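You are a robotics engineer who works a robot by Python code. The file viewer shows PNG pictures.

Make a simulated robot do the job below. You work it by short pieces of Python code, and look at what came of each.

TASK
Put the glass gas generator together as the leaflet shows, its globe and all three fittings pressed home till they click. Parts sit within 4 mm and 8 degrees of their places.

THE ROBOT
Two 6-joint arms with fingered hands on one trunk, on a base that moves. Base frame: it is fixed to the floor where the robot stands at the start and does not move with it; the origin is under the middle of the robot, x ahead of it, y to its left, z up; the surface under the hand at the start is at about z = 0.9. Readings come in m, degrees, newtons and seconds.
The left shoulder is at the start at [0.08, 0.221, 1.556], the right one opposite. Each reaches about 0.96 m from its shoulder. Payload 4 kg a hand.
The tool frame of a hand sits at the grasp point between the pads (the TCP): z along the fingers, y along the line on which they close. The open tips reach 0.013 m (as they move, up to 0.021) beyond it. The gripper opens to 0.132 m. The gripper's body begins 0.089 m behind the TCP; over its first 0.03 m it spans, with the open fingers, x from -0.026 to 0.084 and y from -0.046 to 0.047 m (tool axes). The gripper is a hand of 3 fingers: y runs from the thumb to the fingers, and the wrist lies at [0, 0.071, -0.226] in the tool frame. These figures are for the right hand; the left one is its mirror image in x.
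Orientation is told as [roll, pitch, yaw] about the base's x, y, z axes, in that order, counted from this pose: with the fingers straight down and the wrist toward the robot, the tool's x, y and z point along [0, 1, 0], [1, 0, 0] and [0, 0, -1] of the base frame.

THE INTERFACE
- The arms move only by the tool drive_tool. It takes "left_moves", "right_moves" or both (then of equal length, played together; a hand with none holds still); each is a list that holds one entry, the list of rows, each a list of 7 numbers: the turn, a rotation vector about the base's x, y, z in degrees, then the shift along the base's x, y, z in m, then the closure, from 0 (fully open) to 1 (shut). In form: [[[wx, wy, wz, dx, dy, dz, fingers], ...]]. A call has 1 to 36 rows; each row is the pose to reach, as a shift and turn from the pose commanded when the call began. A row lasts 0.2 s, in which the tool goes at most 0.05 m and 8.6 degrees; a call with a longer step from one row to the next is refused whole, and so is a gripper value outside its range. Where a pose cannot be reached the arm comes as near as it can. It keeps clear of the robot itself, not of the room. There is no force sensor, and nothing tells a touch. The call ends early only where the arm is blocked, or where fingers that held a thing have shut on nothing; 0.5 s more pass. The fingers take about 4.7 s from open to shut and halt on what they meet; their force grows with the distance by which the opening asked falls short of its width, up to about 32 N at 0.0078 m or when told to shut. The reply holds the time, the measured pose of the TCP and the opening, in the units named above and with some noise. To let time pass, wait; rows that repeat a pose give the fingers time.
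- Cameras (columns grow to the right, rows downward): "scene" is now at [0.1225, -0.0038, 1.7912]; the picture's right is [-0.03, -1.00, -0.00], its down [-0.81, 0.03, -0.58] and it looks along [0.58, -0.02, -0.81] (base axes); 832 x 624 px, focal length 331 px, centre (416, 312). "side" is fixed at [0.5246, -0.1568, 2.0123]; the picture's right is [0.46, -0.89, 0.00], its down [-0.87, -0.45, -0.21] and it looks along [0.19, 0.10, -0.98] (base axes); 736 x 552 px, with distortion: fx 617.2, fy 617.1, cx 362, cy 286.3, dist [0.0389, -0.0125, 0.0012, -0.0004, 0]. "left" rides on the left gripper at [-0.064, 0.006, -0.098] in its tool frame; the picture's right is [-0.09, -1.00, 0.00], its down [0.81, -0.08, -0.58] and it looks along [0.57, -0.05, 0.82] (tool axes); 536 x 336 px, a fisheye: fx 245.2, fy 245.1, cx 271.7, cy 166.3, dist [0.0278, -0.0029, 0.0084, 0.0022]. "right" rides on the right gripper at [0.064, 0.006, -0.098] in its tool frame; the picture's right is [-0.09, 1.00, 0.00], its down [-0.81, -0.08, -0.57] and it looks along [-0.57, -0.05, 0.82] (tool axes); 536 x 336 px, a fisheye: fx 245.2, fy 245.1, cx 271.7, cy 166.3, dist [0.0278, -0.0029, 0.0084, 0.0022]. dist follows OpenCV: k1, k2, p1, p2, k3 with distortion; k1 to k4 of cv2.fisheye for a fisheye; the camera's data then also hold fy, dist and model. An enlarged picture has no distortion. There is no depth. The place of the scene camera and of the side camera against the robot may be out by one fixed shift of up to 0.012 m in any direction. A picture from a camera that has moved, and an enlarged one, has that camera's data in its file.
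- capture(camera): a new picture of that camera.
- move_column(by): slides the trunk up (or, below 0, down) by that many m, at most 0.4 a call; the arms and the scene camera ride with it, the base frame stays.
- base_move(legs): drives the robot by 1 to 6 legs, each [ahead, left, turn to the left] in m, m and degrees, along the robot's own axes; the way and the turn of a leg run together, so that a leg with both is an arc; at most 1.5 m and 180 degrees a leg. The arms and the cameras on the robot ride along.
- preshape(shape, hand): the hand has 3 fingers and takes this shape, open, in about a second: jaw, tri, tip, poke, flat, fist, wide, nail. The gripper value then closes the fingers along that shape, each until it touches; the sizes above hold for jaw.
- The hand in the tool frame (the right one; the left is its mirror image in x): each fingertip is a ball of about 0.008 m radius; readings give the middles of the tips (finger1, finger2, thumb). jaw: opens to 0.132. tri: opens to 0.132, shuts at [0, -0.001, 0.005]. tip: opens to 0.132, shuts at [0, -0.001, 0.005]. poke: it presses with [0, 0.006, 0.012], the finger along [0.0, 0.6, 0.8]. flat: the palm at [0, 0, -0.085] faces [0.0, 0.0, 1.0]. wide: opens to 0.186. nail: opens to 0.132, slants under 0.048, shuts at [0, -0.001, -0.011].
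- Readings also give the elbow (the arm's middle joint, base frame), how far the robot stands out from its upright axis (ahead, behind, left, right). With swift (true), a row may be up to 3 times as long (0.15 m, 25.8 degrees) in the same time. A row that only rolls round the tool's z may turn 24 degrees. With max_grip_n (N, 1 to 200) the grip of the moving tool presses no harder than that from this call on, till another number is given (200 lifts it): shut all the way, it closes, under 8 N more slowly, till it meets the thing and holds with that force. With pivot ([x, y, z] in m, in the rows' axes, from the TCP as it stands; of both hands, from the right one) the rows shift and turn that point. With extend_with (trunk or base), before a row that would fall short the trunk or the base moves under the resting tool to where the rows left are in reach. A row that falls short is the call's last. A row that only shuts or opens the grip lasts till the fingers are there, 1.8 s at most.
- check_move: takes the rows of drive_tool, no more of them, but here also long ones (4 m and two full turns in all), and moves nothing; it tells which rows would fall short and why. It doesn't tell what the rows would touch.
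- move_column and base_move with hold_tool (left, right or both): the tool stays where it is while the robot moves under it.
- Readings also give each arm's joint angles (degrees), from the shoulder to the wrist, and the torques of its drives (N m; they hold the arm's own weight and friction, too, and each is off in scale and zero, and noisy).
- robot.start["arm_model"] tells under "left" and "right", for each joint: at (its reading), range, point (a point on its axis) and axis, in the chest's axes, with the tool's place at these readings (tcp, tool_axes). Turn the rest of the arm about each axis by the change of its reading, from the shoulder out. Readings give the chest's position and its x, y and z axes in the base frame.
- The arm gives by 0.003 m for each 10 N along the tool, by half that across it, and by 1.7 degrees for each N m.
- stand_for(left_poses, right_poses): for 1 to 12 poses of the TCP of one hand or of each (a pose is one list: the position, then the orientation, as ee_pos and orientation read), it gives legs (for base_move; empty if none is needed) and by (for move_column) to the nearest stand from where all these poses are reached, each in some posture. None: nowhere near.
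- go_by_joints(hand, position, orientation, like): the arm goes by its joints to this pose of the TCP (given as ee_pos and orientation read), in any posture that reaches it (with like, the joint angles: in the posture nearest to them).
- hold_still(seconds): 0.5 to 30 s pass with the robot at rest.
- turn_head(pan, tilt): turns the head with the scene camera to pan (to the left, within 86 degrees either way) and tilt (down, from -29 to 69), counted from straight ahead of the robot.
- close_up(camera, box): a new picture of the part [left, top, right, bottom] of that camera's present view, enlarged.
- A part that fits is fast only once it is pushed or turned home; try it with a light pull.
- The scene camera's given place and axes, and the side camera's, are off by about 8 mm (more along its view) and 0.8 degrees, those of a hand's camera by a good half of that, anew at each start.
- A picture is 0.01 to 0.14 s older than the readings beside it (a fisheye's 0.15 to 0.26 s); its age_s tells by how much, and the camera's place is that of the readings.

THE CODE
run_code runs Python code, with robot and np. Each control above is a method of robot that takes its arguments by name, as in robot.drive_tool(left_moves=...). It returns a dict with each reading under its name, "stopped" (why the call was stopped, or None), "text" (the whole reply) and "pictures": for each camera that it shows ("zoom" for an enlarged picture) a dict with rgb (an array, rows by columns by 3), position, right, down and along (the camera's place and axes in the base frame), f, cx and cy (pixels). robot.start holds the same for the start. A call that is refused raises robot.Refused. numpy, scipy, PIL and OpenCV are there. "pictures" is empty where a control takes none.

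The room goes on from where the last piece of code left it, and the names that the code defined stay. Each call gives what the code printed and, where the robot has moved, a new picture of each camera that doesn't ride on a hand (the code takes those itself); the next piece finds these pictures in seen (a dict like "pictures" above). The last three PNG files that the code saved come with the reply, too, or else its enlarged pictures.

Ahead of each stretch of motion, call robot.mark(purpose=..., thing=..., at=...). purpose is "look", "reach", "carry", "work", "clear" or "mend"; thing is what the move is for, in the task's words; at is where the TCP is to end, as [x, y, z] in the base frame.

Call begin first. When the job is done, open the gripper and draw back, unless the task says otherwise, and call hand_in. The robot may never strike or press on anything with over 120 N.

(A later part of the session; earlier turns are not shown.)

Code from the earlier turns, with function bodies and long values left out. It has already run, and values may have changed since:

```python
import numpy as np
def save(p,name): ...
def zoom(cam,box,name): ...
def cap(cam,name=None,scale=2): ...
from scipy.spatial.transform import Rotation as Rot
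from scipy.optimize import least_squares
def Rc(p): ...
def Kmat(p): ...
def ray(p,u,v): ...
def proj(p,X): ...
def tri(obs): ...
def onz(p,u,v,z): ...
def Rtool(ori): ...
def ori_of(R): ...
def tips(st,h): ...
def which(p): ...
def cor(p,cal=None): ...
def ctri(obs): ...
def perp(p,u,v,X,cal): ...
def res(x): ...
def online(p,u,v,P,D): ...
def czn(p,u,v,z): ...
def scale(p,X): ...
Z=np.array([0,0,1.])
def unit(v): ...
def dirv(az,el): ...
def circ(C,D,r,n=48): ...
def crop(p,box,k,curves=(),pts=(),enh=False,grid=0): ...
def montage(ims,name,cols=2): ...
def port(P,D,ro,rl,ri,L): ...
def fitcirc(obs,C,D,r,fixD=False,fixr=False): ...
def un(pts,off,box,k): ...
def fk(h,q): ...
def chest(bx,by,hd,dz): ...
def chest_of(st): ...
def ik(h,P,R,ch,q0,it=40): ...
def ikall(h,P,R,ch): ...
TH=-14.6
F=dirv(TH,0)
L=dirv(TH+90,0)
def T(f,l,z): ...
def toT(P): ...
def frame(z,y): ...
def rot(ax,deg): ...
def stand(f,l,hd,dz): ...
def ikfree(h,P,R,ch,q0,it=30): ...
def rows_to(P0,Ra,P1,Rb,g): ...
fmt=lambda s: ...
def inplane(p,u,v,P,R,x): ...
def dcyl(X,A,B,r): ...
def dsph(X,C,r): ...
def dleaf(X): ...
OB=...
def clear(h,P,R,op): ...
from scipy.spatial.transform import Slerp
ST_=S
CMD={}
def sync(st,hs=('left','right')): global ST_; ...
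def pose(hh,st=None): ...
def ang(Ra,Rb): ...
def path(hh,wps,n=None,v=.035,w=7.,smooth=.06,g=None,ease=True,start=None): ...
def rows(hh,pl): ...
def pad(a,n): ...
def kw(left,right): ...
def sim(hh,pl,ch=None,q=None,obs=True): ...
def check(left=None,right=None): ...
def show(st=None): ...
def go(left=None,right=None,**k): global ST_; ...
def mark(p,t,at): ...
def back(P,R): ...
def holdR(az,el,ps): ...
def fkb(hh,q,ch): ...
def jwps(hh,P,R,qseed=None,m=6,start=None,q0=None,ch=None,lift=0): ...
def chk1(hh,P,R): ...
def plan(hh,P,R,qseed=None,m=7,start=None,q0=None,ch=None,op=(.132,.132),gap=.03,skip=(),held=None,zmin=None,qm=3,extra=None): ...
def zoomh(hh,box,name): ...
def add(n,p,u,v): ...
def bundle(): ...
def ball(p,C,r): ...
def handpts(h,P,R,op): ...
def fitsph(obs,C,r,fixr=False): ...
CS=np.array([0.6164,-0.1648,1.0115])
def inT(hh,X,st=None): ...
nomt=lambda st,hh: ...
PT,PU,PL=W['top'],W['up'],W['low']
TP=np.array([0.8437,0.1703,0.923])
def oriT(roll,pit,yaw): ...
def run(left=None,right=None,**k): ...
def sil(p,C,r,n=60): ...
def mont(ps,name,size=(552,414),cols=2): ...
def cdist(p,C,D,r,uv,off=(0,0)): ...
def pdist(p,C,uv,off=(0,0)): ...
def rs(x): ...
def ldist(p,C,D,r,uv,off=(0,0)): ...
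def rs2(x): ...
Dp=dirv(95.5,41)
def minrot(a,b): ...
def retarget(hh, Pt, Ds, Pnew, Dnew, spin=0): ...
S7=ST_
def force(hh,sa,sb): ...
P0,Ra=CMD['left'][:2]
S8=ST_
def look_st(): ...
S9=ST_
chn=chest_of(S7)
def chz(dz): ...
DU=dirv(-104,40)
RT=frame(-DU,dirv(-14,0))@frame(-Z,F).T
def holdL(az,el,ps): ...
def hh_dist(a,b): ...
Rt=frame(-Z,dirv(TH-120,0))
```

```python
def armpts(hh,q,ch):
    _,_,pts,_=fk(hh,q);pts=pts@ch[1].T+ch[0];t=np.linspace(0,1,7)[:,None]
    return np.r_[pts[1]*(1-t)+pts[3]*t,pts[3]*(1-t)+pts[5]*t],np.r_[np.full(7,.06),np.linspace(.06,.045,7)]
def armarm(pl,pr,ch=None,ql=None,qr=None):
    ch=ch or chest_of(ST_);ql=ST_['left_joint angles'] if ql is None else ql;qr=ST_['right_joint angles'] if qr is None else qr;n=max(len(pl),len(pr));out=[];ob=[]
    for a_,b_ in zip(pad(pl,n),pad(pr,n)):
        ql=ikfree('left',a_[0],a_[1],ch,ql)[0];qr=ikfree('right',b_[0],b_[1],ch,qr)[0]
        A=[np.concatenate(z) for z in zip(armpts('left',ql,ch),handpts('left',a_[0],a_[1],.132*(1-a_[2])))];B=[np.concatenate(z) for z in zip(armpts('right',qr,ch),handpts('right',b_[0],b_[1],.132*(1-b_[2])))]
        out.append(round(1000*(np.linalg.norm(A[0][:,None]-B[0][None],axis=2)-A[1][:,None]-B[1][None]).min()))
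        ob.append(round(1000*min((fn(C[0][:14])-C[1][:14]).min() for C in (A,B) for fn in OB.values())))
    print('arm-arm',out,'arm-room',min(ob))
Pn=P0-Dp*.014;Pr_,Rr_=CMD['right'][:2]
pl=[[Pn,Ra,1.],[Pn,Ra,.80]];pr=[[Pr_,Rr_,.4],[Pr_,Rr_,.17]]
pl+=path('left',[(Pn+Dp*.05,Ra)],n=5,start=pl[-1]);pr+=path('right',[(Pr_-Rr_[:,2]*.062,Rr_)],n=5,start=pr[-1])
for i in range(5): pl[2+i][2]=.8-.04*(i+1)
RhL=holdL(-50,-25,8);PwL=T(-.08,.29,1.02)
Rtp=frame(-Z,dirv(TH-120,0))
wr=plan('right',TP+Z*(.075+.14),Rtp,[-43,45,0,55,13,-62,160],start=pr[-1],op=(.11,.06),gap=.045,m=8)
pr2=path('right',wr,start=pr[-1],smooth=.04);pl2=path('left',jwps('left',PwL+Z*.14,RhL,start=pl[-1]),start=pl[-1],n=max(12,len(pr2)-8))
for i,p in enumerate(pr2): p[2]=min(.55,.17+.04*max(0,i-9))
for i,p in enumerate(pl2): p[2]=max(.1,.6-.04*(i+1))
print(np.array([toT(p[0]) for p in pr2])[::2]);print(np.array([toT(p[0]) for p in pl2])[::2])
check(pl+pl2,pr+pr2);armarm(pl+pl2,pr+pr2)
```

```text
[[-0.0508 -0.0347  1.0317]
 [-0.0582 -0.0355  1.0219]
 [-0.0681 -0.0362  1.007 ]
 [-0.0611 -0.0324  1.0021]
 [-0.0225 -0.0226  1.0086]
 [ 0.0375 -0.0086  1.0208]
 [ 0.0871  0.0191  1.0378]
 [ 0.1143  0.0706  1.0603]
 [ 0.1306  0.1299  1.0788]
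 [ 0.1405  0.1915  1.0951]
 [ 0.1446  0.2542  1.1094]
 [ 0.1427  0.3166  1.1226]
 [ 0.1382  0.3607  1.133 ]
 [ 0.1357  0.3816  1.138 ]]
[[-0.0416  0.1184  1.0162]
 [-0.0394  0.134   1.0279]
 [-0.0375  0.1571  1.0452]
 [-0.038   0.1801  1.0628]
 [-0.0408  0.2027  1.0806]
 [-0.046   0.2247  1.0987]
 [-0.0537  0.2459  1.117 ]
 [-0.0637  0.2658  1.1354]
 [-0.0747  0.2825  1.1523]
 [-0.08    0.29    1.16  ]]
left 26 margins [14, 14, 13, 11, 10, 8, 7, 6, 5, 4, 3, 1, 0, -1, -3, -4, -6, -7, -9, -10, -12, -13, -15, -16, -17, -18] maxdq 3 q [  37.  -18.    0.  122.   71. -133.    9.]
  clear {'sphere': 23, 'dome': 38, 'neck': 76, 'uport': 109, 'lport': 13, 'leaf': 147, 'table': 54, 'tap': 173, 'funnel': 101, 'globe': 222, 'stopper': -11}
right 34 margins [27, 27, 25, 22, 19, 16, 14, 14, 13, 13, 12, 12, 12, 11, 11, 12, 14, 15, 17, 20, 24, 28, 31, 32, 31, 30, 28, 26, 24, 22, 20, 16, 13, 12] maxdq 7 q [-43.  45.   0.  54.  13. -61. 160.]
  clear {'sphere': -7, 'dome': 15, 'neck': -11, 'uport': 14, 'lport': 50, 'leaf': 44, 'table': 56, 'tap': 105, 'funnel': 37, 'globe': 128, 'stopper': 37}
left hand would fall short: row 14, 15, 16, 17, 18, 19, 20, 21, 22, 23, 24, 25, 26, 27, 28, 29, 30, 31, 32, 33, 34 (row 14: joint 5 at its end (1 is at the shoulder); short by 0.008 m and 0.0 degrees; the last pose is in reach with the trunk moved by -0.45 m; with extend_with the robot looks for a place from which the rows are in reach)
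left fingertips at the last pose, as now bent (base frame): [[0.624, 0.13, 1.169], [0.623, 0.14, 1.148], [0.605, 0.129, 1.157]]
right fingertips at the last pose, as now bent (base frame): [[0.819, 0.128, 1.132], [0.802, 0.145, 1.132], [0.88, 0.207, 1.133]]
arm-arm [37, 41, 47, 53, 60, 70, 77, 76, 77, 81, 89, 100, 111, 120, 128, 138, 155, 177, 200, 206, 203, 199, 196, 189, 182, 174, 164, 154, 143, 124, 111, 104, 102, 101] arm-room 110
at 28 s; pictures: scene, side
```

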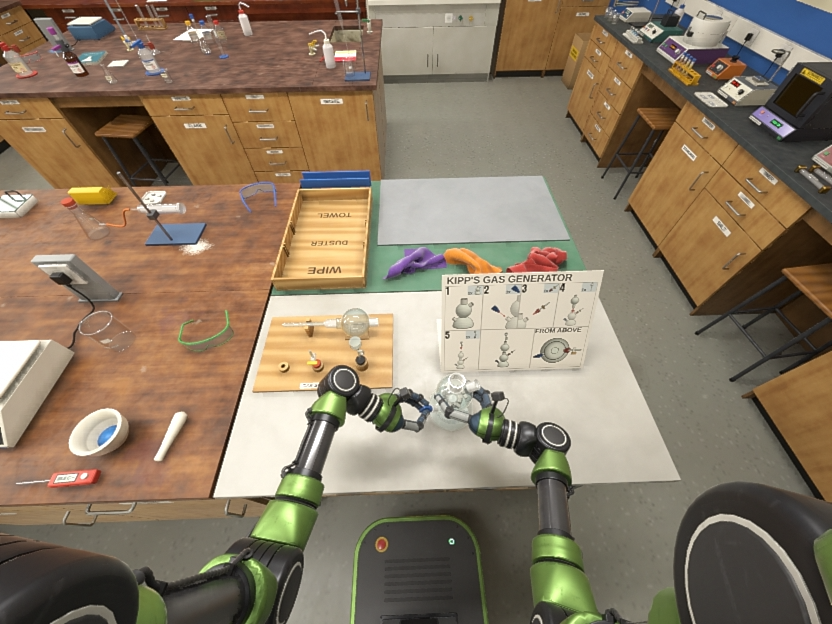

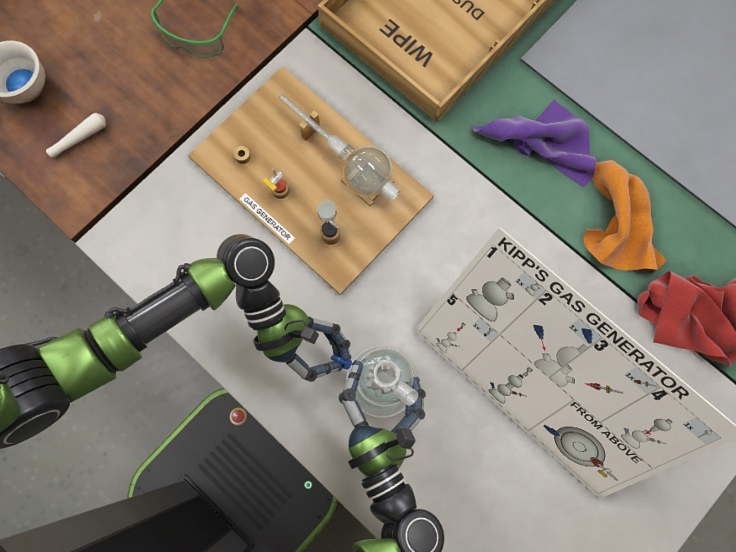

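```python
RwL=holdL(-18,-25,8);PwL=T(-.04,.33,1.02)
Pa_=pr[-1][0];ch=chest_of(ST_)
v1=(T(-.05,-.05,1.085),holdR(25,-25,25));v2=(T(-.025,-.04,1.15),holdR(20,-33,22))
q_=ikfree('right',*v2,ch,[30,-20,0,110,80,-90,40])[0];print(q_,ikfree('right',*v1,ch,[30,-20,0,110,80,-90,40])[0])
Pend=TP+Z*(.075+.14)
sl=Slerp([0,1],Rot.from_matrix([v2[1],Rtp]))
wr=[(Pa_,Rr_,1.5),v1,v2,(T(.035,.03,1.175),sl(.3).as_matrix()),(T(.095,.19,1.165),sl(.65).as_matrix()),(Pend,Rtp)]
prr=pr[:2]+path('right',wr,start=pr[1],smooth=.025)
for i,p in enumerate(prr[2:]): p[2]=min(.55,.17+.04*max(0,i-9))
pll=pl[:2]+path('left',[(Pn+Dp*.045,Ra,2),(PwL+Z*.14,RwL)],start=pl[1],n=len(prr)-8,smooth=.04)
for i,p in enumerate(pll[2:]): p[2]=max(.12,.8-.04*(i+1))
print(np.array([toT(p[0]) for p in prr])[::2])
check(pll,prr);armarm(pll,prr)
print([min(clear('right',p[0],p[1],.132*(1-p[2])).values()) for p in prr]);print([min(clear('left',p[0],p[1],.132*(1-p[2])).values()) for p in pll])
```

```text
[ 19.4359 -31.1134   0.     128.4378  75.7301 -79.1391  47.4281] [ 31.4086 -30.96     0.     111.9777  85.2365 -91.4845  25.4998]
[[-0.0014 -0.0011  1.0128]
 [-0.0055 -0.0039  1.0146]
 [-0.0235 -0.0166  1.0226]
 [-0.0476 -0.0368  1.0446]
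 [-0.0434 -0.047   1.1009]
 [-0.0175 -0.0305  1.151 ]
 [ 0.0217  0.0149  1.1692]
 [ 0.0501  0.0702  1.1725]
 [ 0.0725  0.13    1.1688]
 [ 0.0939  0.1899  1.1645]
 [ 0.1081  0.2516  1.1563]
 [ 0.1212  0.3135  1.1476]
 [ 0.1311  0.36    1.1411]
 [ 0.1357  0.3816  1.138 ]]
left 21 margins [14, 14, 14, 13, 12, 10, 8, 8, 8, 8, 9, 9, 9, 9, 10, 10, 10, 10, 10, 10, 10] maxdq 4 q [  39.  -28.    0.  129.   68. -105.   17.]
  clear {'sphere': 23, 'dome': 38, 'neck': 76, 'uport': 109, 'lport': 13, 'leaf': 147, 'table': 54, 'tap': 173, 'funnel': 106, 'globe': 230, 'stopper': -11}
right 27 margins [27, 27, 26, 24, 21, 18, 16, 21, 27, 23, 18, 15, 15, 16, 19, 22, 27, 32, 34, 29, 25, 21, 18, 15, 13, 12, 12] maxdq 17 q [-43.  45.   0.  54.  13. -61. 160.]
  clear {'sphere': -7, 'dome': 15, 'neck': 21, 'uport': 20, 'lport': 50, 'leaf': 106, 'table': 61, 'tap': 118, 'funnel': 81, 'globe': 175, 'stopper': 37}
left hand would fall short: row 17, 18, 19, 20, 21, 22, 23, 24, 25, 26, 27 (row 17: the arm would meet the robot's body; short by 0.008 m and 2.0 degrees; the last pose is in reach with the trunk moved by -0.1 m; with extend_with the robot looks for a place from which the rows are in reach)
right hand would fall short: row 8, 9, 10, 11, 12, 13, 14, 15, 16, 17, 18, 19, 20, 21, 22, 23, 24, 25, 26, 27 (row 8: the arm would meet the robot's body; short by 0.025 m and 5.0 degrees; another posture of the arm reaches the last pose; with extend_with the robot looks for a place from which the rows are in reach)
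left fingertips at the last pose, as now bent (base frame): [[0.674, 0.165, 1.169], [0.667, 0.173, 1.148], [0.658, 0.155, 1.157]]
right fingertips at the last pose, as now bent (base frame): [[0.819, 0.128, 1.132], [0.802, 0.145, 1.132], [0.88, 0.207, 1.133]]
arm-arm [37, 41, 45, 51, 55, 64, 82, 107, 129, 149, 160, 163, 167, 168, 162, 157, 155, 155, 148, 136, 126, 122, 122, 110, 102, 97, 96] arm-room 110
[-7, 6, 8, 9, 13, 22, 30, 36, 41, 52, 59, 55, 50, 53, 57, 72, 95, 118, 108, 101, 92, 84, 81, 83, 89, 96, 100]
[-11, 2, 4, 7, 10, 16, 25, 37, 52, 68, 85, 103, 111, 115, 124, 138, 155, 173, 189, 192, 193]
at 28 s; pictures: scene, side
```

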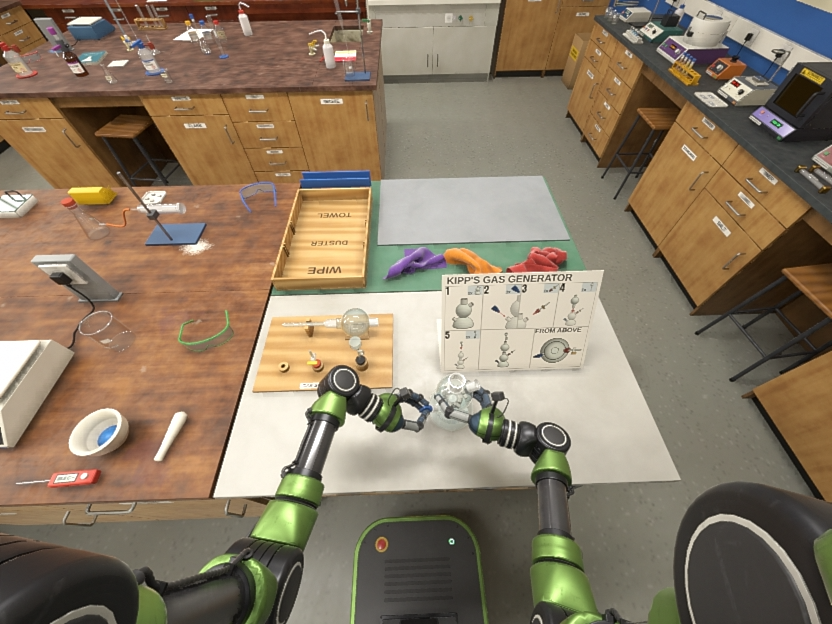

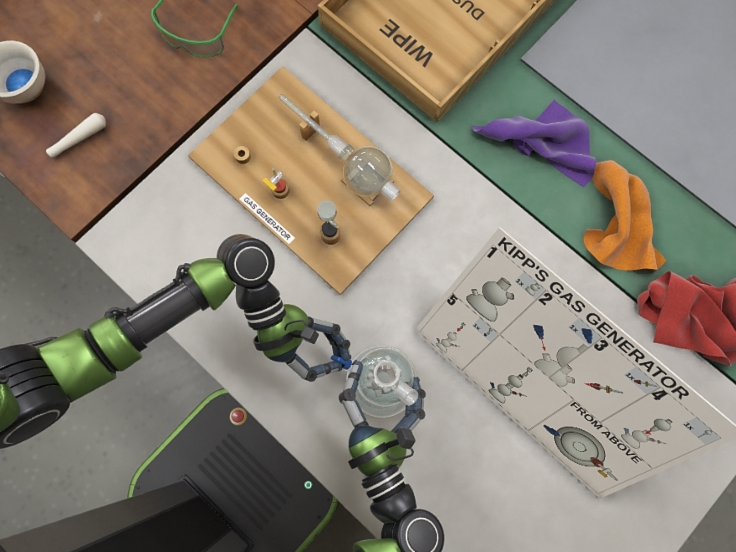

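```python
RwL=holdL(-14,-35,8);PwL=T(-.025,.33,1.01)
Pa_=Pr_-Rr_[:,2]*.05
v1=(T(-.04,-.045,1.085),holdR(33,-40,22));v2=(T(-.015,-.035,1.15),holdR(30,-52,18))
sl=Slerp([0,1],Rot.from_matrix([v2[1],Rtp]))
wr=[(Pa_,Rr_,1.6),v1,v2,(T(.04,.04,1.172),sl(.3).as_matrix()),(T(.095,.19,1.165),sl(.65).as_matrix()),(Pend,Rtp)]
prr=pr[:2]+path('right',wr,start=pr[1],smooth=.025)
for i,p in enumerate(prr[2:]): p[2]=min(.55,.17+.04*max(0,i-9))
pll=pl[:2]+path('left',[(Pn+Dp*.045,Ra,2),(PwL+Z*.14,RwL)],start=pl[1],n=len(prr)-8,smooth=.04)
for i,p in enumerate(pll[2:]): p[2]=max(.12,.8-.04*(i+1))
armarm(pll,prr)
cr=[min(clear('right',p[0],p[1],.132*(1-p[2])).values()) for p in prr];print(cr);print([min(clear('left',p[0],p[1],.132*(1-p[2])).values()) for p in pll])
t=robot.check_move(**kw(pll,prr))['text'];print(t)
if 'fall short' not in t and min(cr[1:])>=5 and min(cr[6:])>=20:
    mark('clear','blue stopper',pll[1][0])
    if run(pll[:2],prr[:2]):
        mark('reach','tap',TP+Z*.013)
        run(pll[2:],prr[2:])
```

```text
arm-arm [37, 41, 45, 51, 54, 62, 74, 89, 105, 121, 139, 150, 151, 153, 153, 148, 144, 142, 142, 140, 127, 116, 111, 114, 100, 92, 87, 85] arm-room 110
[-7, 6, 7, 9, 12, 19, 25, 23, 30, 34, 49, 63, 59, 55, 59, 64, 79, 102, 113, 104, 98, 92, 84, 81, 83, 90, 96, 100]
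[-11, 2, 4, 7, 10, 15, 23, 33, 45, 59, 74, 89, 103, 102, 106, 115, 129, 145, 164, 172, 172, 173]
every row is in reach
left fingertips at the last pose, as now bent (base frame): [[0.69, 0.161, 1.157], [0.68, 0.171, 1.138], [0.673, 0.151, 1.147]]
right fingertips at the last pose, as now bent (base frame): [[0.819, 0.128, 1.132], [0.802, 0.145, 1.132], [0.88, 0.207, 1.133]]
left 2 margins [14, 14] maxdq 0 q [ -11.   -3.    0.   86.   58. -101.   13.]
  clear {'sphere': 23, 'dome': 38, 'neck': 76, 'uport': 109, 'lport': 13, 'leaf': 147, 'table': 54, 'tap': 173, 'funnel': 106, 'globe': 230, 'stopper': -11}
right 2 margins [27, 27] maxdq 0 q [ 18. -18.   0.  87.  90. -88.  11.]
  clear {'sphere': -7, 'dome': 15, 'neck': 21, 'uport': 20, 'lport': 50, 'leaf': 106, 'table': 61, 'tap': 340, 'funnel': 226, 'globe': 307, 'stopper': 37}
t 29.4 stopped None chest [0.2163, 0.0533, 1.5847] [0.2143, 0.0544, -14.7]
left [0.6097, -0.0818, 0.9816] [-50.1, -0.2, 5.4] open 0.0267 err mm [ 1.5 -1.4  0.6] q [-10.7, -3.7, 0.0, 86.2, 57.9, -100.5, 13.1] tq [-0.84, 7.5, 0.06, 4.59, 0.74, -0.34, -0.19]
right [0.6156, -0.1666, 1.0117] [67.8, 23.4, -78.6] open 0.1091 err mm [ 1.  -1.1 -1.1] q [17.9, -17.8, 0.0, 87.4, 90.0, -88.6, 11.3] tq [1.28, 1.85, -0.69, 6.51, 1.05, -0.38, -0.18]
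left 20 margins [14, 13, 12, 10, 9, 8, 8, 8, 9, 9, 10, 10, 11, 11, 12, 13, 13, 14, 14, 15] maxdq 4 q [  31.  -25.    0.  131.   61. -100.   32.]
  clear {'sphere': 27, 'dome': 43, 'neck': 78, 'uport': 114, 'lport': 20, 'leaf': 148, 'table': 56, 'tap': 162, 'funnel': 102, 'globe': 225, 'stopper': 4}
right 26 margins [26, 24, 22, 19, 18, 18, 18, 18, 18, 18, 17, 18, 21, 24, 27, 32, 35, 36, 32, 27, 23, 19, 16, 14, 12, 12] maxdq 12 q [-43.  45.   0.  54.  13. -61. 160.]
  clear {'sphere': 7, 'dome': 19, 'neck': 26, 'uport': 23, 'lport': 57, 'leaf': 110, 'table': 63, 'tap': 118, 'funnel': 81, 'globe': 175, 'stopper': 40}
t 35.3 stopped None chest [0.2179, 0.0556, 1.5858] [0.2143, 0.0544, -14.7]
left [0.6756, 0.1609, 1.1511] [-54.5, -6.7, 56.8] open 0.1169 err mm [0.4 0.1 1.1] q [31.0, -25.7, 0.0, 131.9, 60.4, -100.5, 31.6] tq [-0.69, 1.23, -0.4, 4.77, 0.77, 0.04, -0.2]
right [0.8446, 0.1713, 1.1366] [-0.3, -0.1, -134.5] open 0.0598 err mm [ 0.9  1.  -1.4] q [-42.9, 44.5, 0.0, 54.9, 12.7, -61.4, 160.6] tq [1.26, 21.34, -0.65, 7.83, 0.38, 0.58, -0.09]
at 35 s; pictures: scene, side
```

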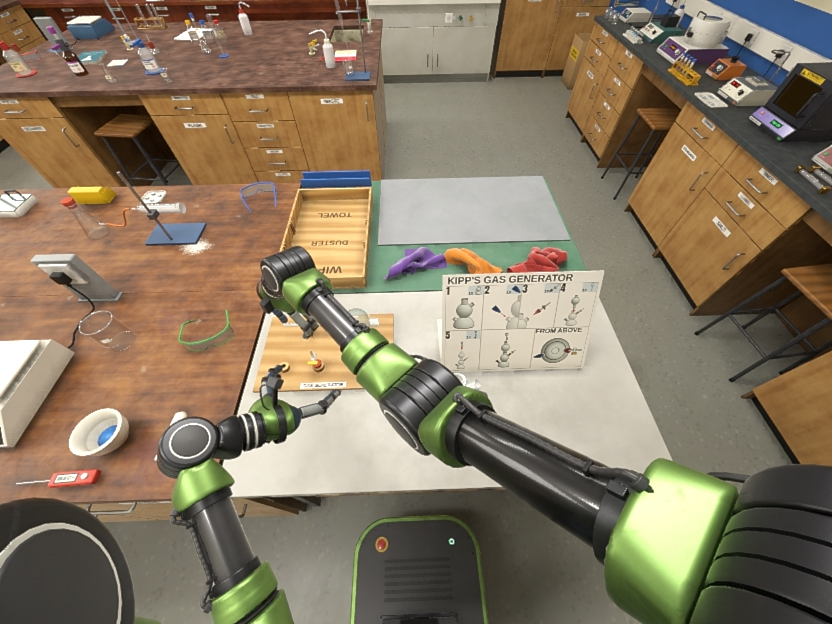

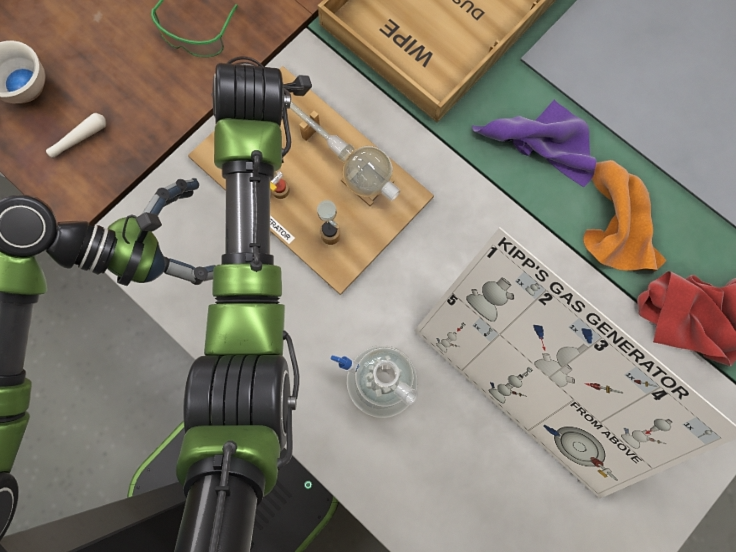

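```python
S10=ST_
h10=zoomh('right',[190,10,350,140],'t.png');h10l=cap('left');h10l['cam']='left'
d10=zoom('side',[320,335,435,425],'t2.png')
print(clear('right',CMD['right'][0]-Z*.14,Rtp,.06),clear('left',CMD['left'][0]-Z*.14,RwL,.117),ST_['right_elbow'],ST_['left_elbow'])
r=robot.move_column(by=-0.14);sync(r);show()
S11=ST_
h11=zoomh('right',[190,60,350,230],'z1.png')
h11l=cap('left','z2.png');h11l['cam']='left'
mont([h10,d10],'z3.png',None)
```

```text
{'sphere': 292, 'dome': 297, 'neck': 294, 'uport': 347, 'lport': 293, 'leaf': 292, 'table': 78, 'tap': 16, 'funnel': 47, 'globe': 88, 'stopper': 268} {'sphere': 215, 'dome': 215, 'neck': 247, 'uport': 290, 'lport': 196, 'leaf': 301, 'table': 85, 'tap': 110, 'funnel': 151, 'globe': 232, 'stopper': 165} [0.4918, -0.0432, 1.3465] [0.2232, 0.2116, 1.2301]
t 36.3 stopped None chest [0.2195, 0.0547, 1.5507] [0.2143, 0.0544, -14.7]
left [0.6781, 0.1616, 1.1173] [-54.5, -6.7, 56.8] open 0.1169 err mm [0. 0. 0.] q [31.1, -25.6, 0.0, 131.9, 60.5, -100.7, 31.6] tq [-0.23, 0.3, -0.7, 4.98, 0.78, 0.14, -0.28]
right [0.8456, 0.1712, 1.1026] [-0.2, -0.1, -134.5] open 0.0598 err mm [0. 0. 0.] q [-42.9, 44.5, 0.0, 55.2, 12.7, -61.5, 160.7] tq [0.76, 21.99, -0.84, 7.57, 0.22, 0.59, -0.02]
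at 36 s; pictures: scene, side, z1.png, z2.png, z3.png
```

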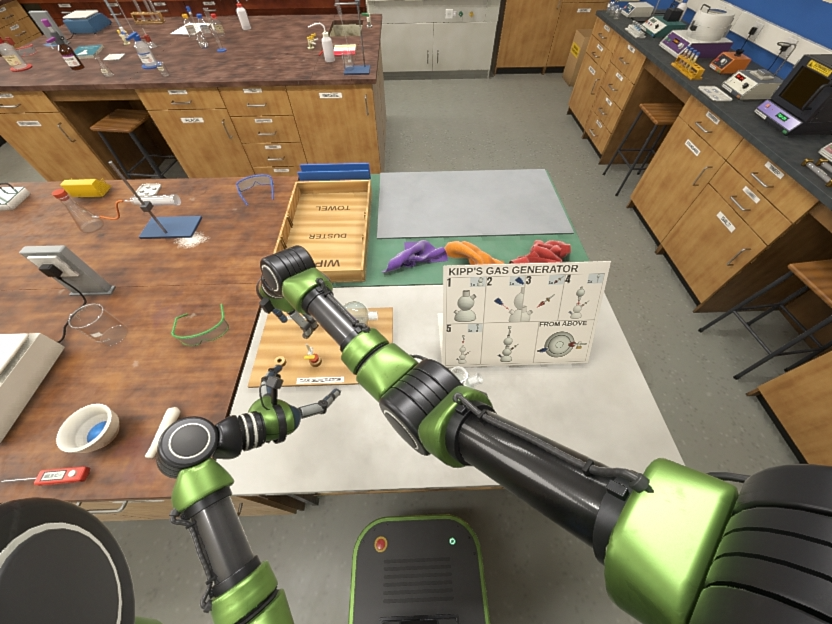

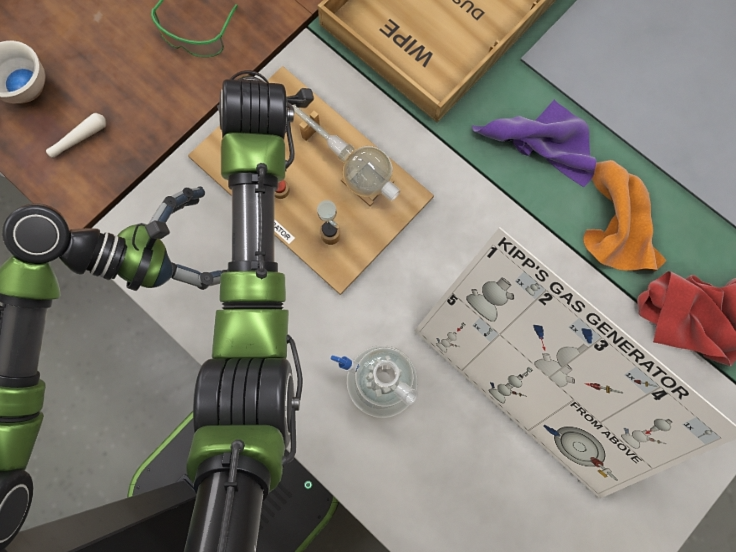

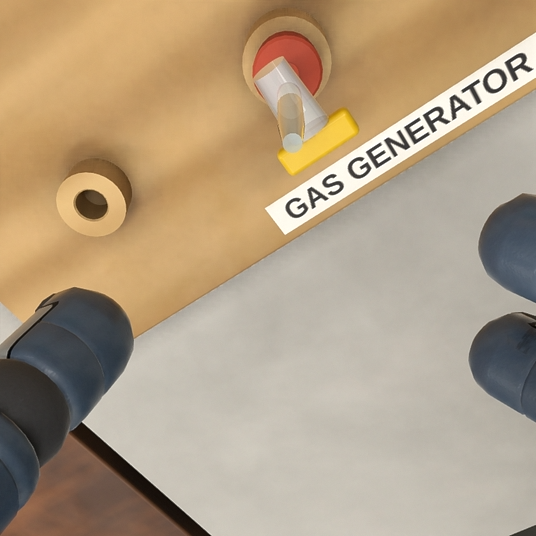

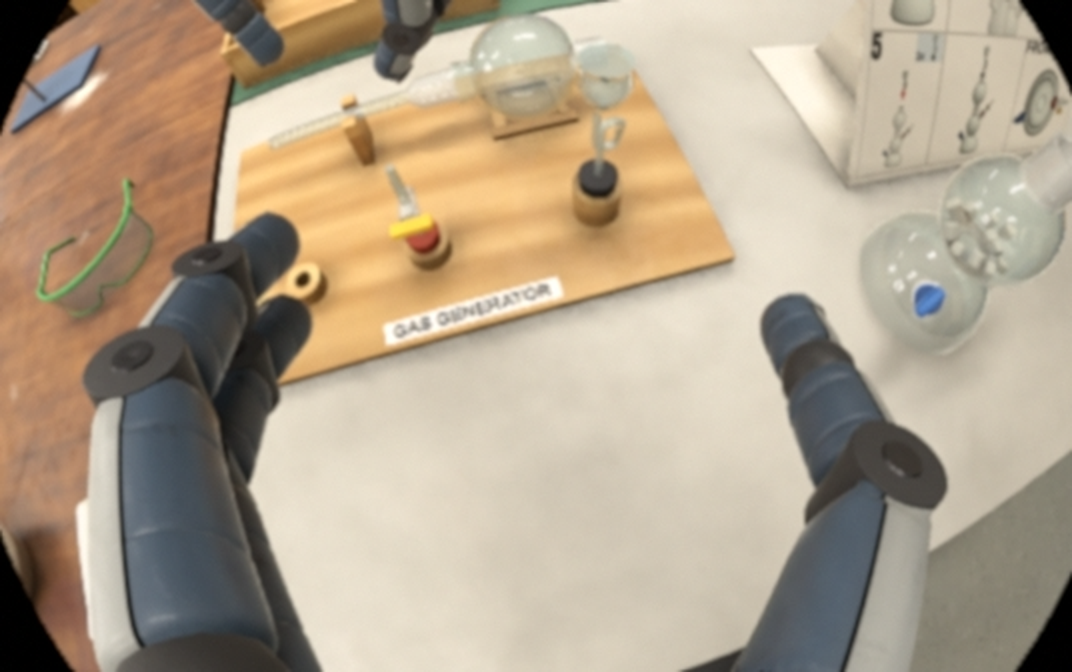

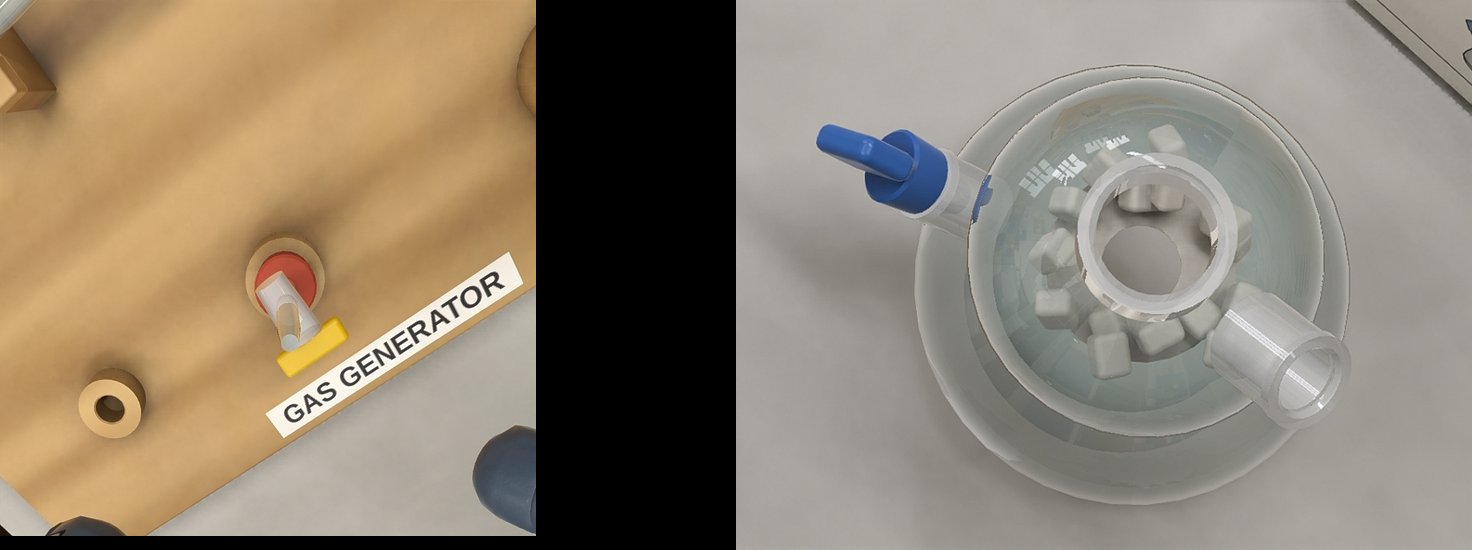

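```python
print(S11['text'])
```

```text
time: 36.3
left_ee_pos: [0.6781, 0.1616, 1.1173]
left_orientation: [-54.5, -6.7, 56.8]
left_opening: 0.1169
left_shape: jaw
left_fingertips: [[-0.0117, 0.0653, 0.0064], [0.0122, 0.0666, 0.0049], [-0.0004, -0.0679, 0.0043]]
left_joint angles: [31.1, -25.6, 0.0, 131.9, 60.5, -100.7, 31.6]
left_joint torques: [-0.23, 0.3, -0.7, 4.98, 0.78, 0.14, -0.28]
left_elbow: [0.2258, 0.211, 1.1979]
left hand out of reach, approached as far as the arm can: row 1 (row 1: the arm would meet the robot's body; short by 0.106 m and 0.0 degrees)
right_ee_pos: [0.8456, 0.1712, 1.1026]
right_orientation: [-0.2, -0.1, -134.5]
right_opening: 0.0598
right_shape: jaw
right_fingertips: [[0.0126, 0.0373, 0.0046], [-0.0121, 0.0386, 0.0048], [-0.0001, -0.0389, 0.004]]
right_joint angles: [-42.9, 44.5, 0.0, 55.2, 12.7, -61.5, 160.7]
right_joint torques: [0.76, 21.99, -0.84, 7.57, 0.22, 0.59, -0.02]
right_elbow: [0.492, -0.0431, 1.3095]
trunk travel left (down, up): [-0.804, 0.036]
robot x, y, heading: [0.2143, 0.0544, -14.7]
stands out: [0.66, 0.29, 0.396, 0.32]
chest position: [0.2195, 0.0547, 1.5507]
chest axes: [[0.9675, -0.2528, -0.0021], [0.2528, 0.9675, -0.0013], [0.0024, 0.0007, 1.0]]
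head pan, tilt: [-2.0, 54.1]
at 36 s; pictures: none, as the robot has not moved
```

```python
chn=chest_of(ST_);B0=np.array([0.2143,0.0544,0])
def elb(hh,q,ch): e_=ch[0]+ch[1]@fk(hh,q)[2][3]-B0;return np.array([e_@F,e_@L,e_[2]])
for f_,l_,z_,az,el in [(-.025,.33,1.01,-14,-35),(-.01,.28,1.0,-14,-35),(-.03,.25,.99,-14,-35),(-.04,.22,.98,-20,-30),(0,.31,1.0,-8,-38),(-.02,.28,.99,-8,-35)]:
    R=holdL(az,el,8);P=T(f_,l_,z_);q,m=ikfree('left',P,R,chz(-.105),ST_['left_joint angles'])
    e_=elb('left',q,chz(-.105));print(f_,l_,az,el,np.round(q),e_,round(np.hypot(e_[0]+.09,e_[1]-.09),3),min(clear('left',P,R,.117).values()))
    armarm([[P,R,.12]],[[TP+Z*.075,Rtp,.55],[TP+Z*.012,Rtp,.55]],chz(-.105))
for s_ in (.003,.08):
    q,m=ikfree('left',CS-RhL[:,2]*s_,RhL,chz(-.105),[-25,-9,0,114,57,-81,29]);print(elb('left',q,chz(-.105)))
```

```text
-0.025 0.33 -14 -35 [  31.  -26.    0.  131.   60. -100.   32.] [-0.0299  0.1574  1.0911] 0.09 85
arm-arm [85, 68] arm-room 77
-0.01 0.28 -14 -35 [ 16. -27.   0. 130.  57. -87.  37.] [-0.0504  0.1842  1.094 ] 0.102 75
arm-arm [56, 32] arm-room 77
-0.03 0.25 -14 -35 [  9. -32.   0. 131.  56. -79.  38.] [-0.0821  0.197   1.1063] 0.107 65
arm-arm [54, 31] arm-room 77
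-0.04 0.22 -20 -30 [  6. -33.   0. 128.  60. -76.  28.] [-0.0931  0.2045  1.1112] 0.115 54
arm-arm [62, 44] arm-room 77
0 0.31 -8 -38 [ 19. -25.   0. 131.  55. -87.  43.] [-0.0373  0.1823  1.0897] 0.106 75
arm-arm [59, 34] arm-room 77
-0.02 0.28 -8 -35 [ 13. -31.   0. 131.  55. -78.  39.] [-0.0782  0.1858  1.1054] 0.097 65
arm-arm [63, 42] arm-room 77
[0.058  0.2328 1.0695]
[0.0026 0.2479 1.0775]
at 36 s; pictures: none, as the robot has not moved
```

```python
RwL=holdL(-20,-30,8);PwL=T(-.045,.213,.985)
print(clear('left',PwL,RwL,.117))
mark('reach','vessel (steady it)',CS)
if run(path('left',[(PwL+Z*.105,RwL)],v=.025)):
    mark('reach','tap',TP+Z*.013)
    r=robot.move_column(by=-0.105);sync(r);show();print([l for l in r['text'].split('\n') if 'reach' in l])
S12=ST_
h12=zoomh('right',[190,50,350,220],'z1.png')
h12l=cap('left','z2.png');h12l['cam']='left'
s12=zoom('scene',[255,290,355,370],'z3.png')
```

```text
{'sphere': 115, 'dome': 109, 'neck': 157, 'uport': 194, 'lport': 89, 'leaf': 228, 'table': 59, 'tap': 156, 'funnel': 118, 'globe': 218, 'stopper': 59}
left 7 margins [15, 15, 16, 16, 17, 17, 18] maxdq 5 q [  4. -34.   0. 129.  60. -74.  29.]
  clear {'sphere': 124, 'dome': 170, 'neck': 138, 'uport': 181, 'lport': 145, 'leaf': 269, 'table': 165, 'tap': 161, 'funnel': 129, 'globe': 253, 'stopper': 108}
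NOT RUN left hand would fall short: row 1, 2, 3, 4, 5, 6, 7 (row 1: the arm would meet the robot's body; short by 0.009 m and 1.0 degrees; another posture of the arm reaches the last pose; with extend_with the robot looks for a place from which the rows are in reach)
left fingertips at the last pose, as now bent (base frame): [[0.674, 0.095, 1.104], [0.665, 0.105, 1.084], [0.586, -0.002, 1.079]]
at 36 s; pictures: scene, side, z1.png, z2.png, z3.png
```

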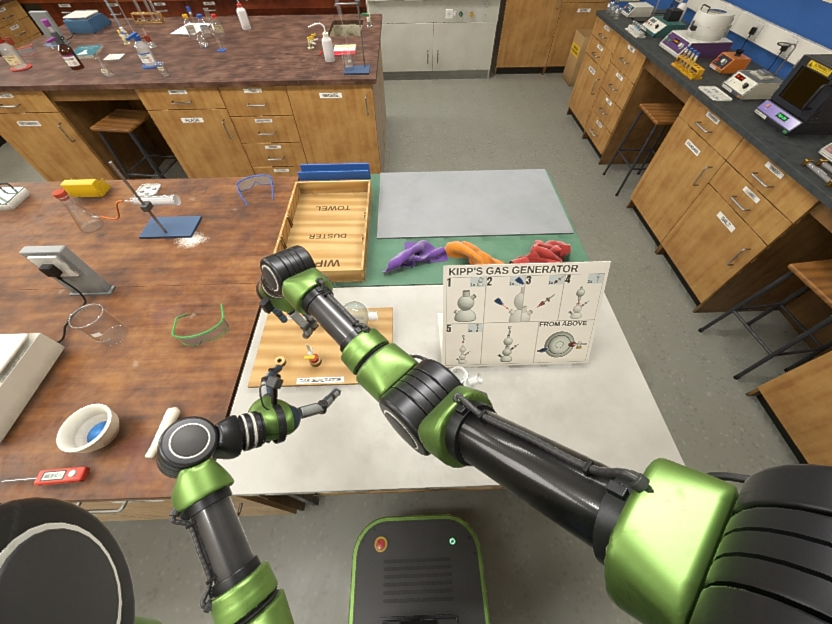

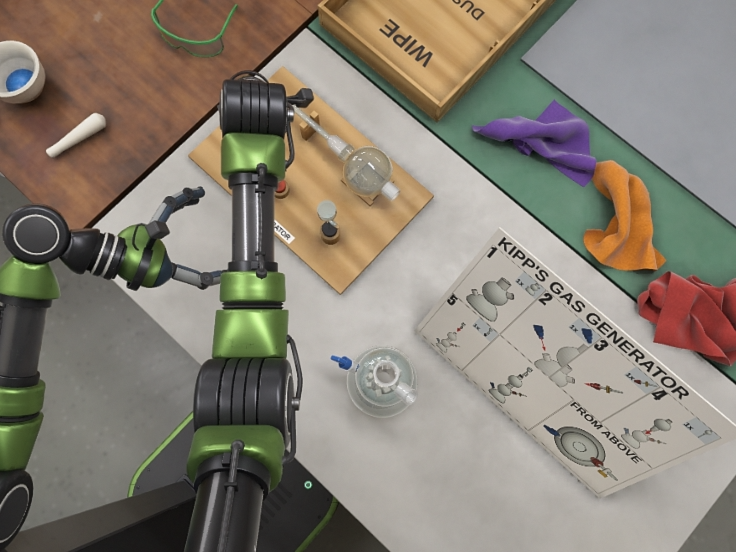

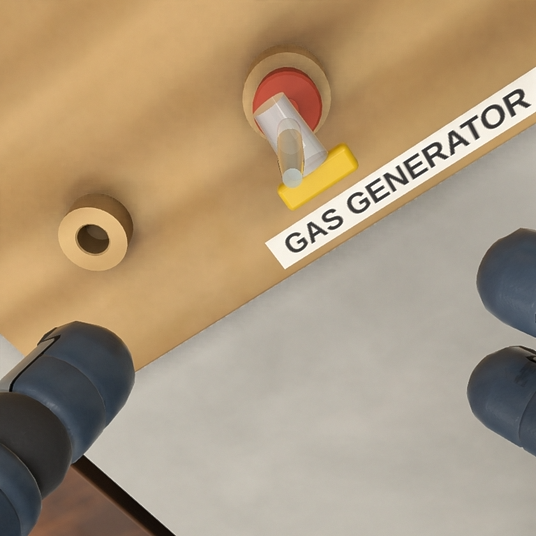

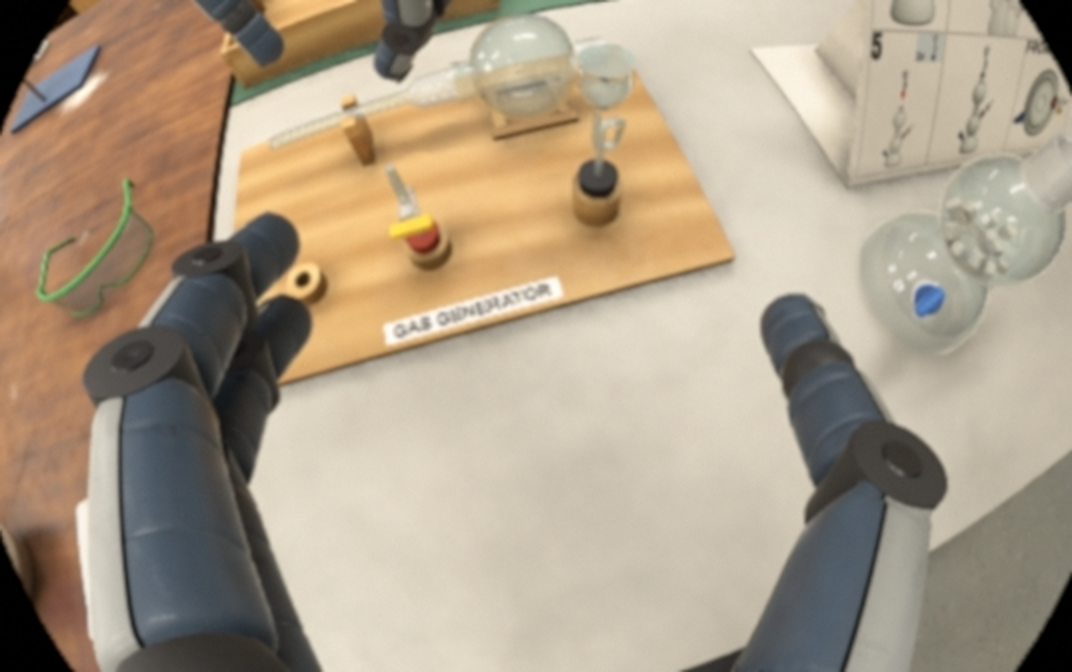

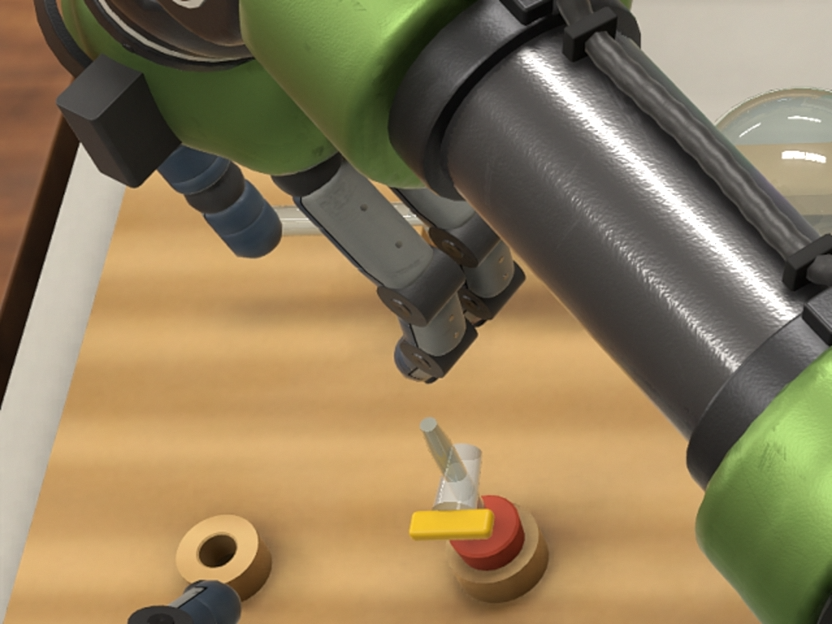

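```python
for f_,l_,z_,az,el in [(-.06,.2,.99,-45,-28),(-.05,.21,.99,-40,-32),(-.08,.18,1.0,-45,-28),(-.09,.15,1.02,-48,-27)]:
    R=holdL(az,el,8);P=T(f_,l_,z_);q,m=ikfree('left',P,R,chz(-.105),ST_['left_joint angles'])
    e_=elb('left',q,chz(-.105));print(f_,l_,az,el,np.round(q),e_,min(clear('left',P,R,.117).values()))
    armarm([[P,R,.12]],[[TP+Z*.075,Rtp,.55],[TP+Z*.012,Rtp,.55]],chz(-.105))
    print(robot.check_move(**kw(path('left',jwps('left',P+Z*.105,R),v=.025),None))['text'][:150])
```

```text
-0.06 0.2 -45 -28 [  14.  -25.    0.  123.   65. -107.   15.] [-0.0376  0.1932  1.0887] 64
arm-arm [61, 47] arm-room 77
left hand would fall short: row 3, 4, 5, 6, 7, 8 (row 3: the arm would meet the robot's body; short by 0.016 m and 3.0 degrees; another posture of the
-0.05 0.21 -40 -32 [  13.  -24.    0.  126.   63. -104.   22.] [-0.0376  0.1954  1.0885] 65
arm-arm [55, 36] arm-room 77
left hand would fall short: row 3, 4, 5, 6, 7, 8 (row 3: the arm would meet the robot's body; short by 0.015 m and 3.0 degrees; another posture of the
-0.08 0.18 -45 -28 [  10.  -28.    0.  128.   65. -103.   17.] [-0.0628  0.1979  1.0976] 74
arm-arm [51, 37] arm-room 77
left hand would fall short: row 2, 3, 4, 5, 6, 7, 8, 9 (row 2: the arm would meet the robot's body; short by 0.022 m and 4.0 degrees; another posture 
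-0.09 0.15 -48 -27 [   3.  -29.    0.  131.   66. -100.   21.] [-0.0676  0.2153  1.0988] 93
arm-arm [27, 20] arm-room 77
left hand would fall short: row 2, 3, 4, 5, 6, 7, 8, 9, 10, 11 (row 2: the arm would meet the robot's body; short by 0.017 m and 3.0 degrees; another
at 36 s; pictures: scene, side
```

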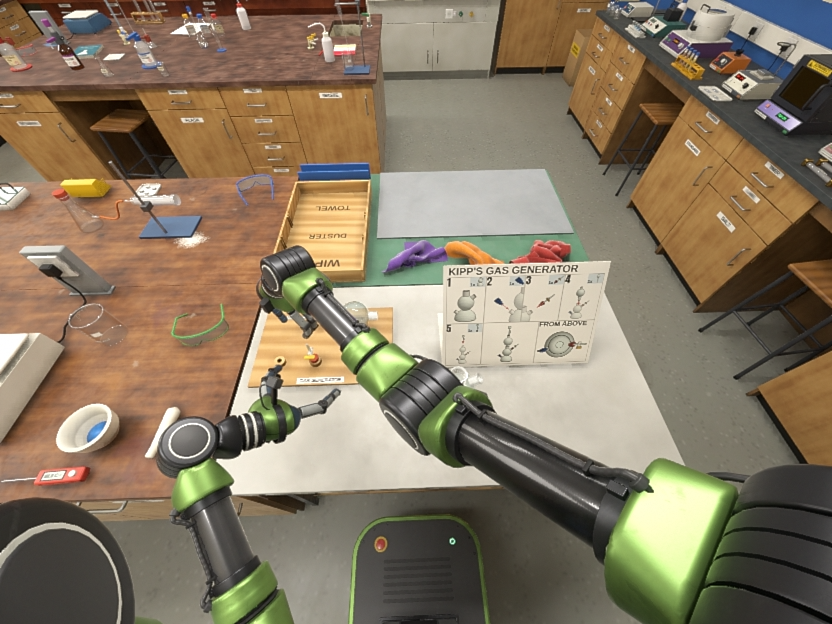

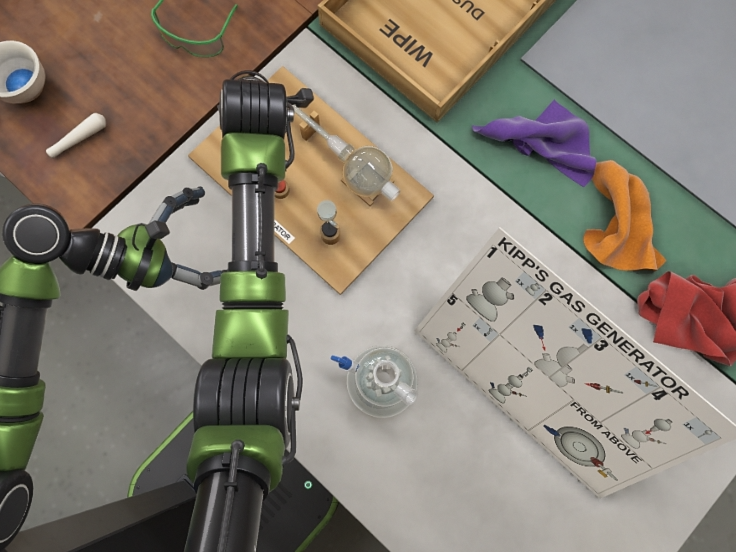

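```python
chl=chz(-.105)
RB_=[]
for P in (TP+Z*.075,TP+Z*.012):
    qr=ikfree('right',P,Rtp,chl,ST_['right_joint angles'])[0];RB_.append([np.concatenate(z) for z in zip(armpts('right',qr,chl),handpts('right',P,Rtp,.06))])
Bx,Br=np.concatenate([b_[0] for b_ in RB_]),np.concatenate([b_[1] for b_ in RB_])
q0=np.array(ST_['left_joint angles']);qh=np.array([-25,-9,0,114,57,-81,29.])
def ev(q):
    P,R=fkb('left',q,chl);A=[np.concatenate(z) for z in zip(armpts('left',q,chl),handpts('left',P,R,.117))]
    return P,R,(np.linalg.norm(A[0][:,None]-Bx[None],axis=2)-A[1][:,None]-Br[None]).min(),min((fn(A[0])-A[1]).min() for fn in OB.values()),elb('left',q,chl)[0]
def rs(q):
    P,R,aa,cl,ef=ev(q);return np.r_[(q-q0)*.01,(q-qh)*.004,max(0,.06-aa)*200,max(0,.05-cl)*200,max(0,.04-ef)*200,max(0,-q[5]-108)]
q=least_squares(rs,q0+[0,10,0,-5,0,0,0],diff_step=1e-3).x;P,R,aa,cl,ef=ev(q);print(np.round(q),toT(P),ang(R,CMD['left'][1]),aa,cl,ef)
PwL,RwL=P,R
pl=path('left',jwps('left',P+Z*.105,R),v=.025);check(pl)
```

```text
[  33.  -13.   -0.  126.   56. -103.   34.] [0.0356 0.3957 1.026 ] 6.386375865518533 0.05998686242344328 0.09354368069254071 0.03999553278711374
left 6 margins [14, 14, 13, 13, 12, 12] maxdq 2 q [  33.  -13.    0.  126.   56. -103.   34.]
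  clear {'sphere': 238, 'dome': 272, 'neck': 250, 'uport': 298, 'lport': 247, 'leaf': 334, 'table': 192, 'tap': 150, 'funnel': 127, 'globe': 237, 'stopper': 211}
every row is in reach
left fingertips at the last pose, as now bent (base frame): [[0.792, 0.256, 1.15], [0.781, 0.267, 1.132], [0.718, 0.151, 1.113]]
at 36 s; pictures: scene, side
```

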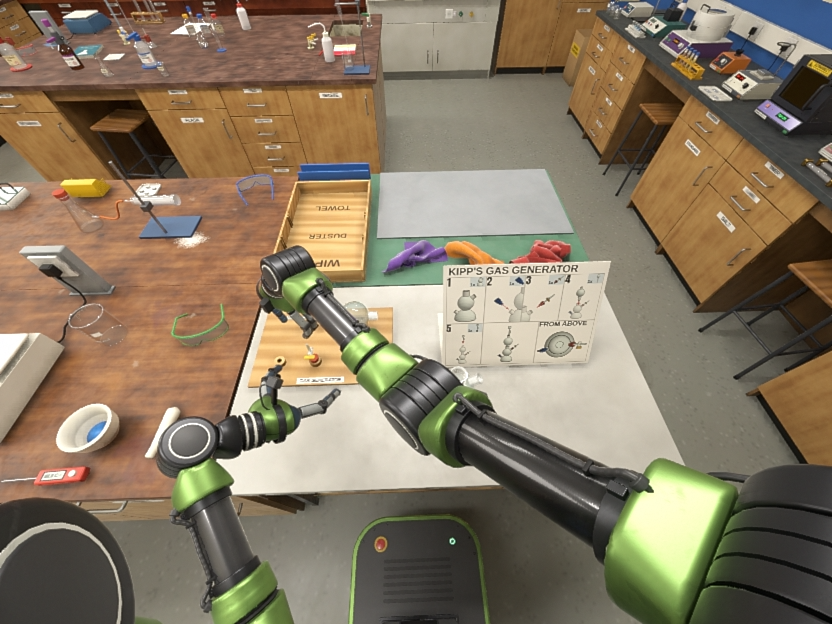

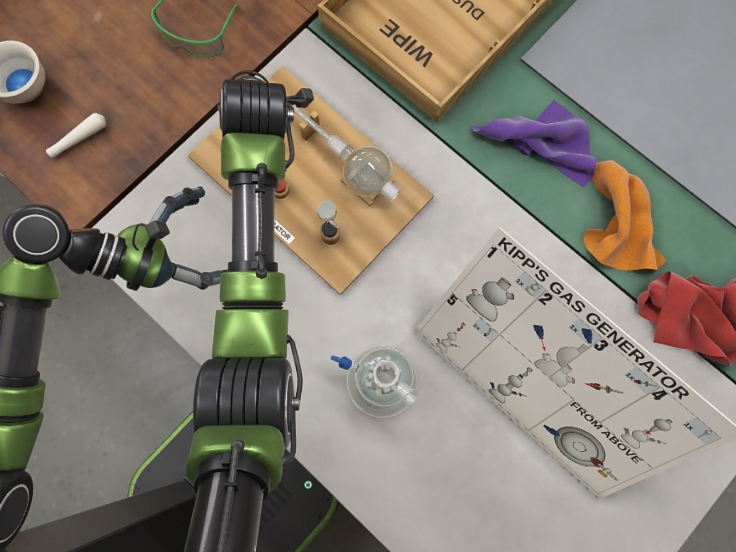

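```python
mark('clear','left arm, for the reach to the tap',pl[-1][0])
if run(pl):
    mark('reach','tap',TP+Z*.013)
    r=robot.move_column(by=-0.105);sync(r);show();print([l for l in r['text'].split('\n') if 'reach' in l])
S12=ST_
h12=zoomh('right',[190,50,350,220],'z1.png')
h12l=cap('left','z2.png');h12l['cam']='left'
s12=zoom('scene',[255,290,355,370],'z3.png')
```

```text
left 6 margins [14, 14, 13, 13, 12, 12] maxdq 2 q [  33.  -13.    0.  126.   56. -103.   34.]
  clear {'sphere': 238, 'dome': 272, 'neck': 250, 'uport': 298, 'lport': 247, 'leaf': 334, 'table': 192, 'tap': 150, 'funnel': 127, 'globe': 237, 'stopper': 211}
t 38.0 stopped None chest [0.2196, 0.0549, 1.5508] [0.2143, 0.0544, -14.7]
left [0.7474, 0.2081, 1.13] [-53.4, -12.4, 58.9] open 0.1169 err mm [-3. -1. -1.] q [33.5, -13.7, 0.0, 126.9, 56.9, -103.8, 33.6] tq [-1.21, 5.2, -0.54, 5.18, 0.53, 0.16, -0.19]
right [0.8449, 0.1715, 1.1022] [-0.2, -0.1, -134.5] open 0.0598 err mm [-0.7  0.3 -0.4] q [-42.9, 44.4, 0.0, 55.2, 12.7, -61.5, 160.7] tq [1.31, 21.24, -0.92, 7.73, 0.29, 0.41, -0.03]
t 39.8 stopped None chest [0.2186, 0.055, 1.445] [0.2143, 0.0544, -14.7]
left [0.7491, 0.2105, 1.0274] [-53.5, -12.5, 58.8] open 0.1169 err mm [0. 0. 0.] q [33.5, -13.5, 0.0, 127.0, 56.8, -103.8, 33.8] tq [-0.18, 5.43, -0.5, 4.83, 0.71, 0.09, -0.18]
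right [0.8464, 0.172, 0.9978] [-0.2, -0.1, -134.5] open 0.0598 err mm [0. 0. 0.] q [-42.9, 44.5, 0.0, 55.2, 12.7, -61.5, 160.6] tq [1.15, 22.24, -0.8, 7.22, 0.32, 0.47, -0.02]
[]
at 40 s; pictures: scene, side, z1.png, z2.png, z3.png
```

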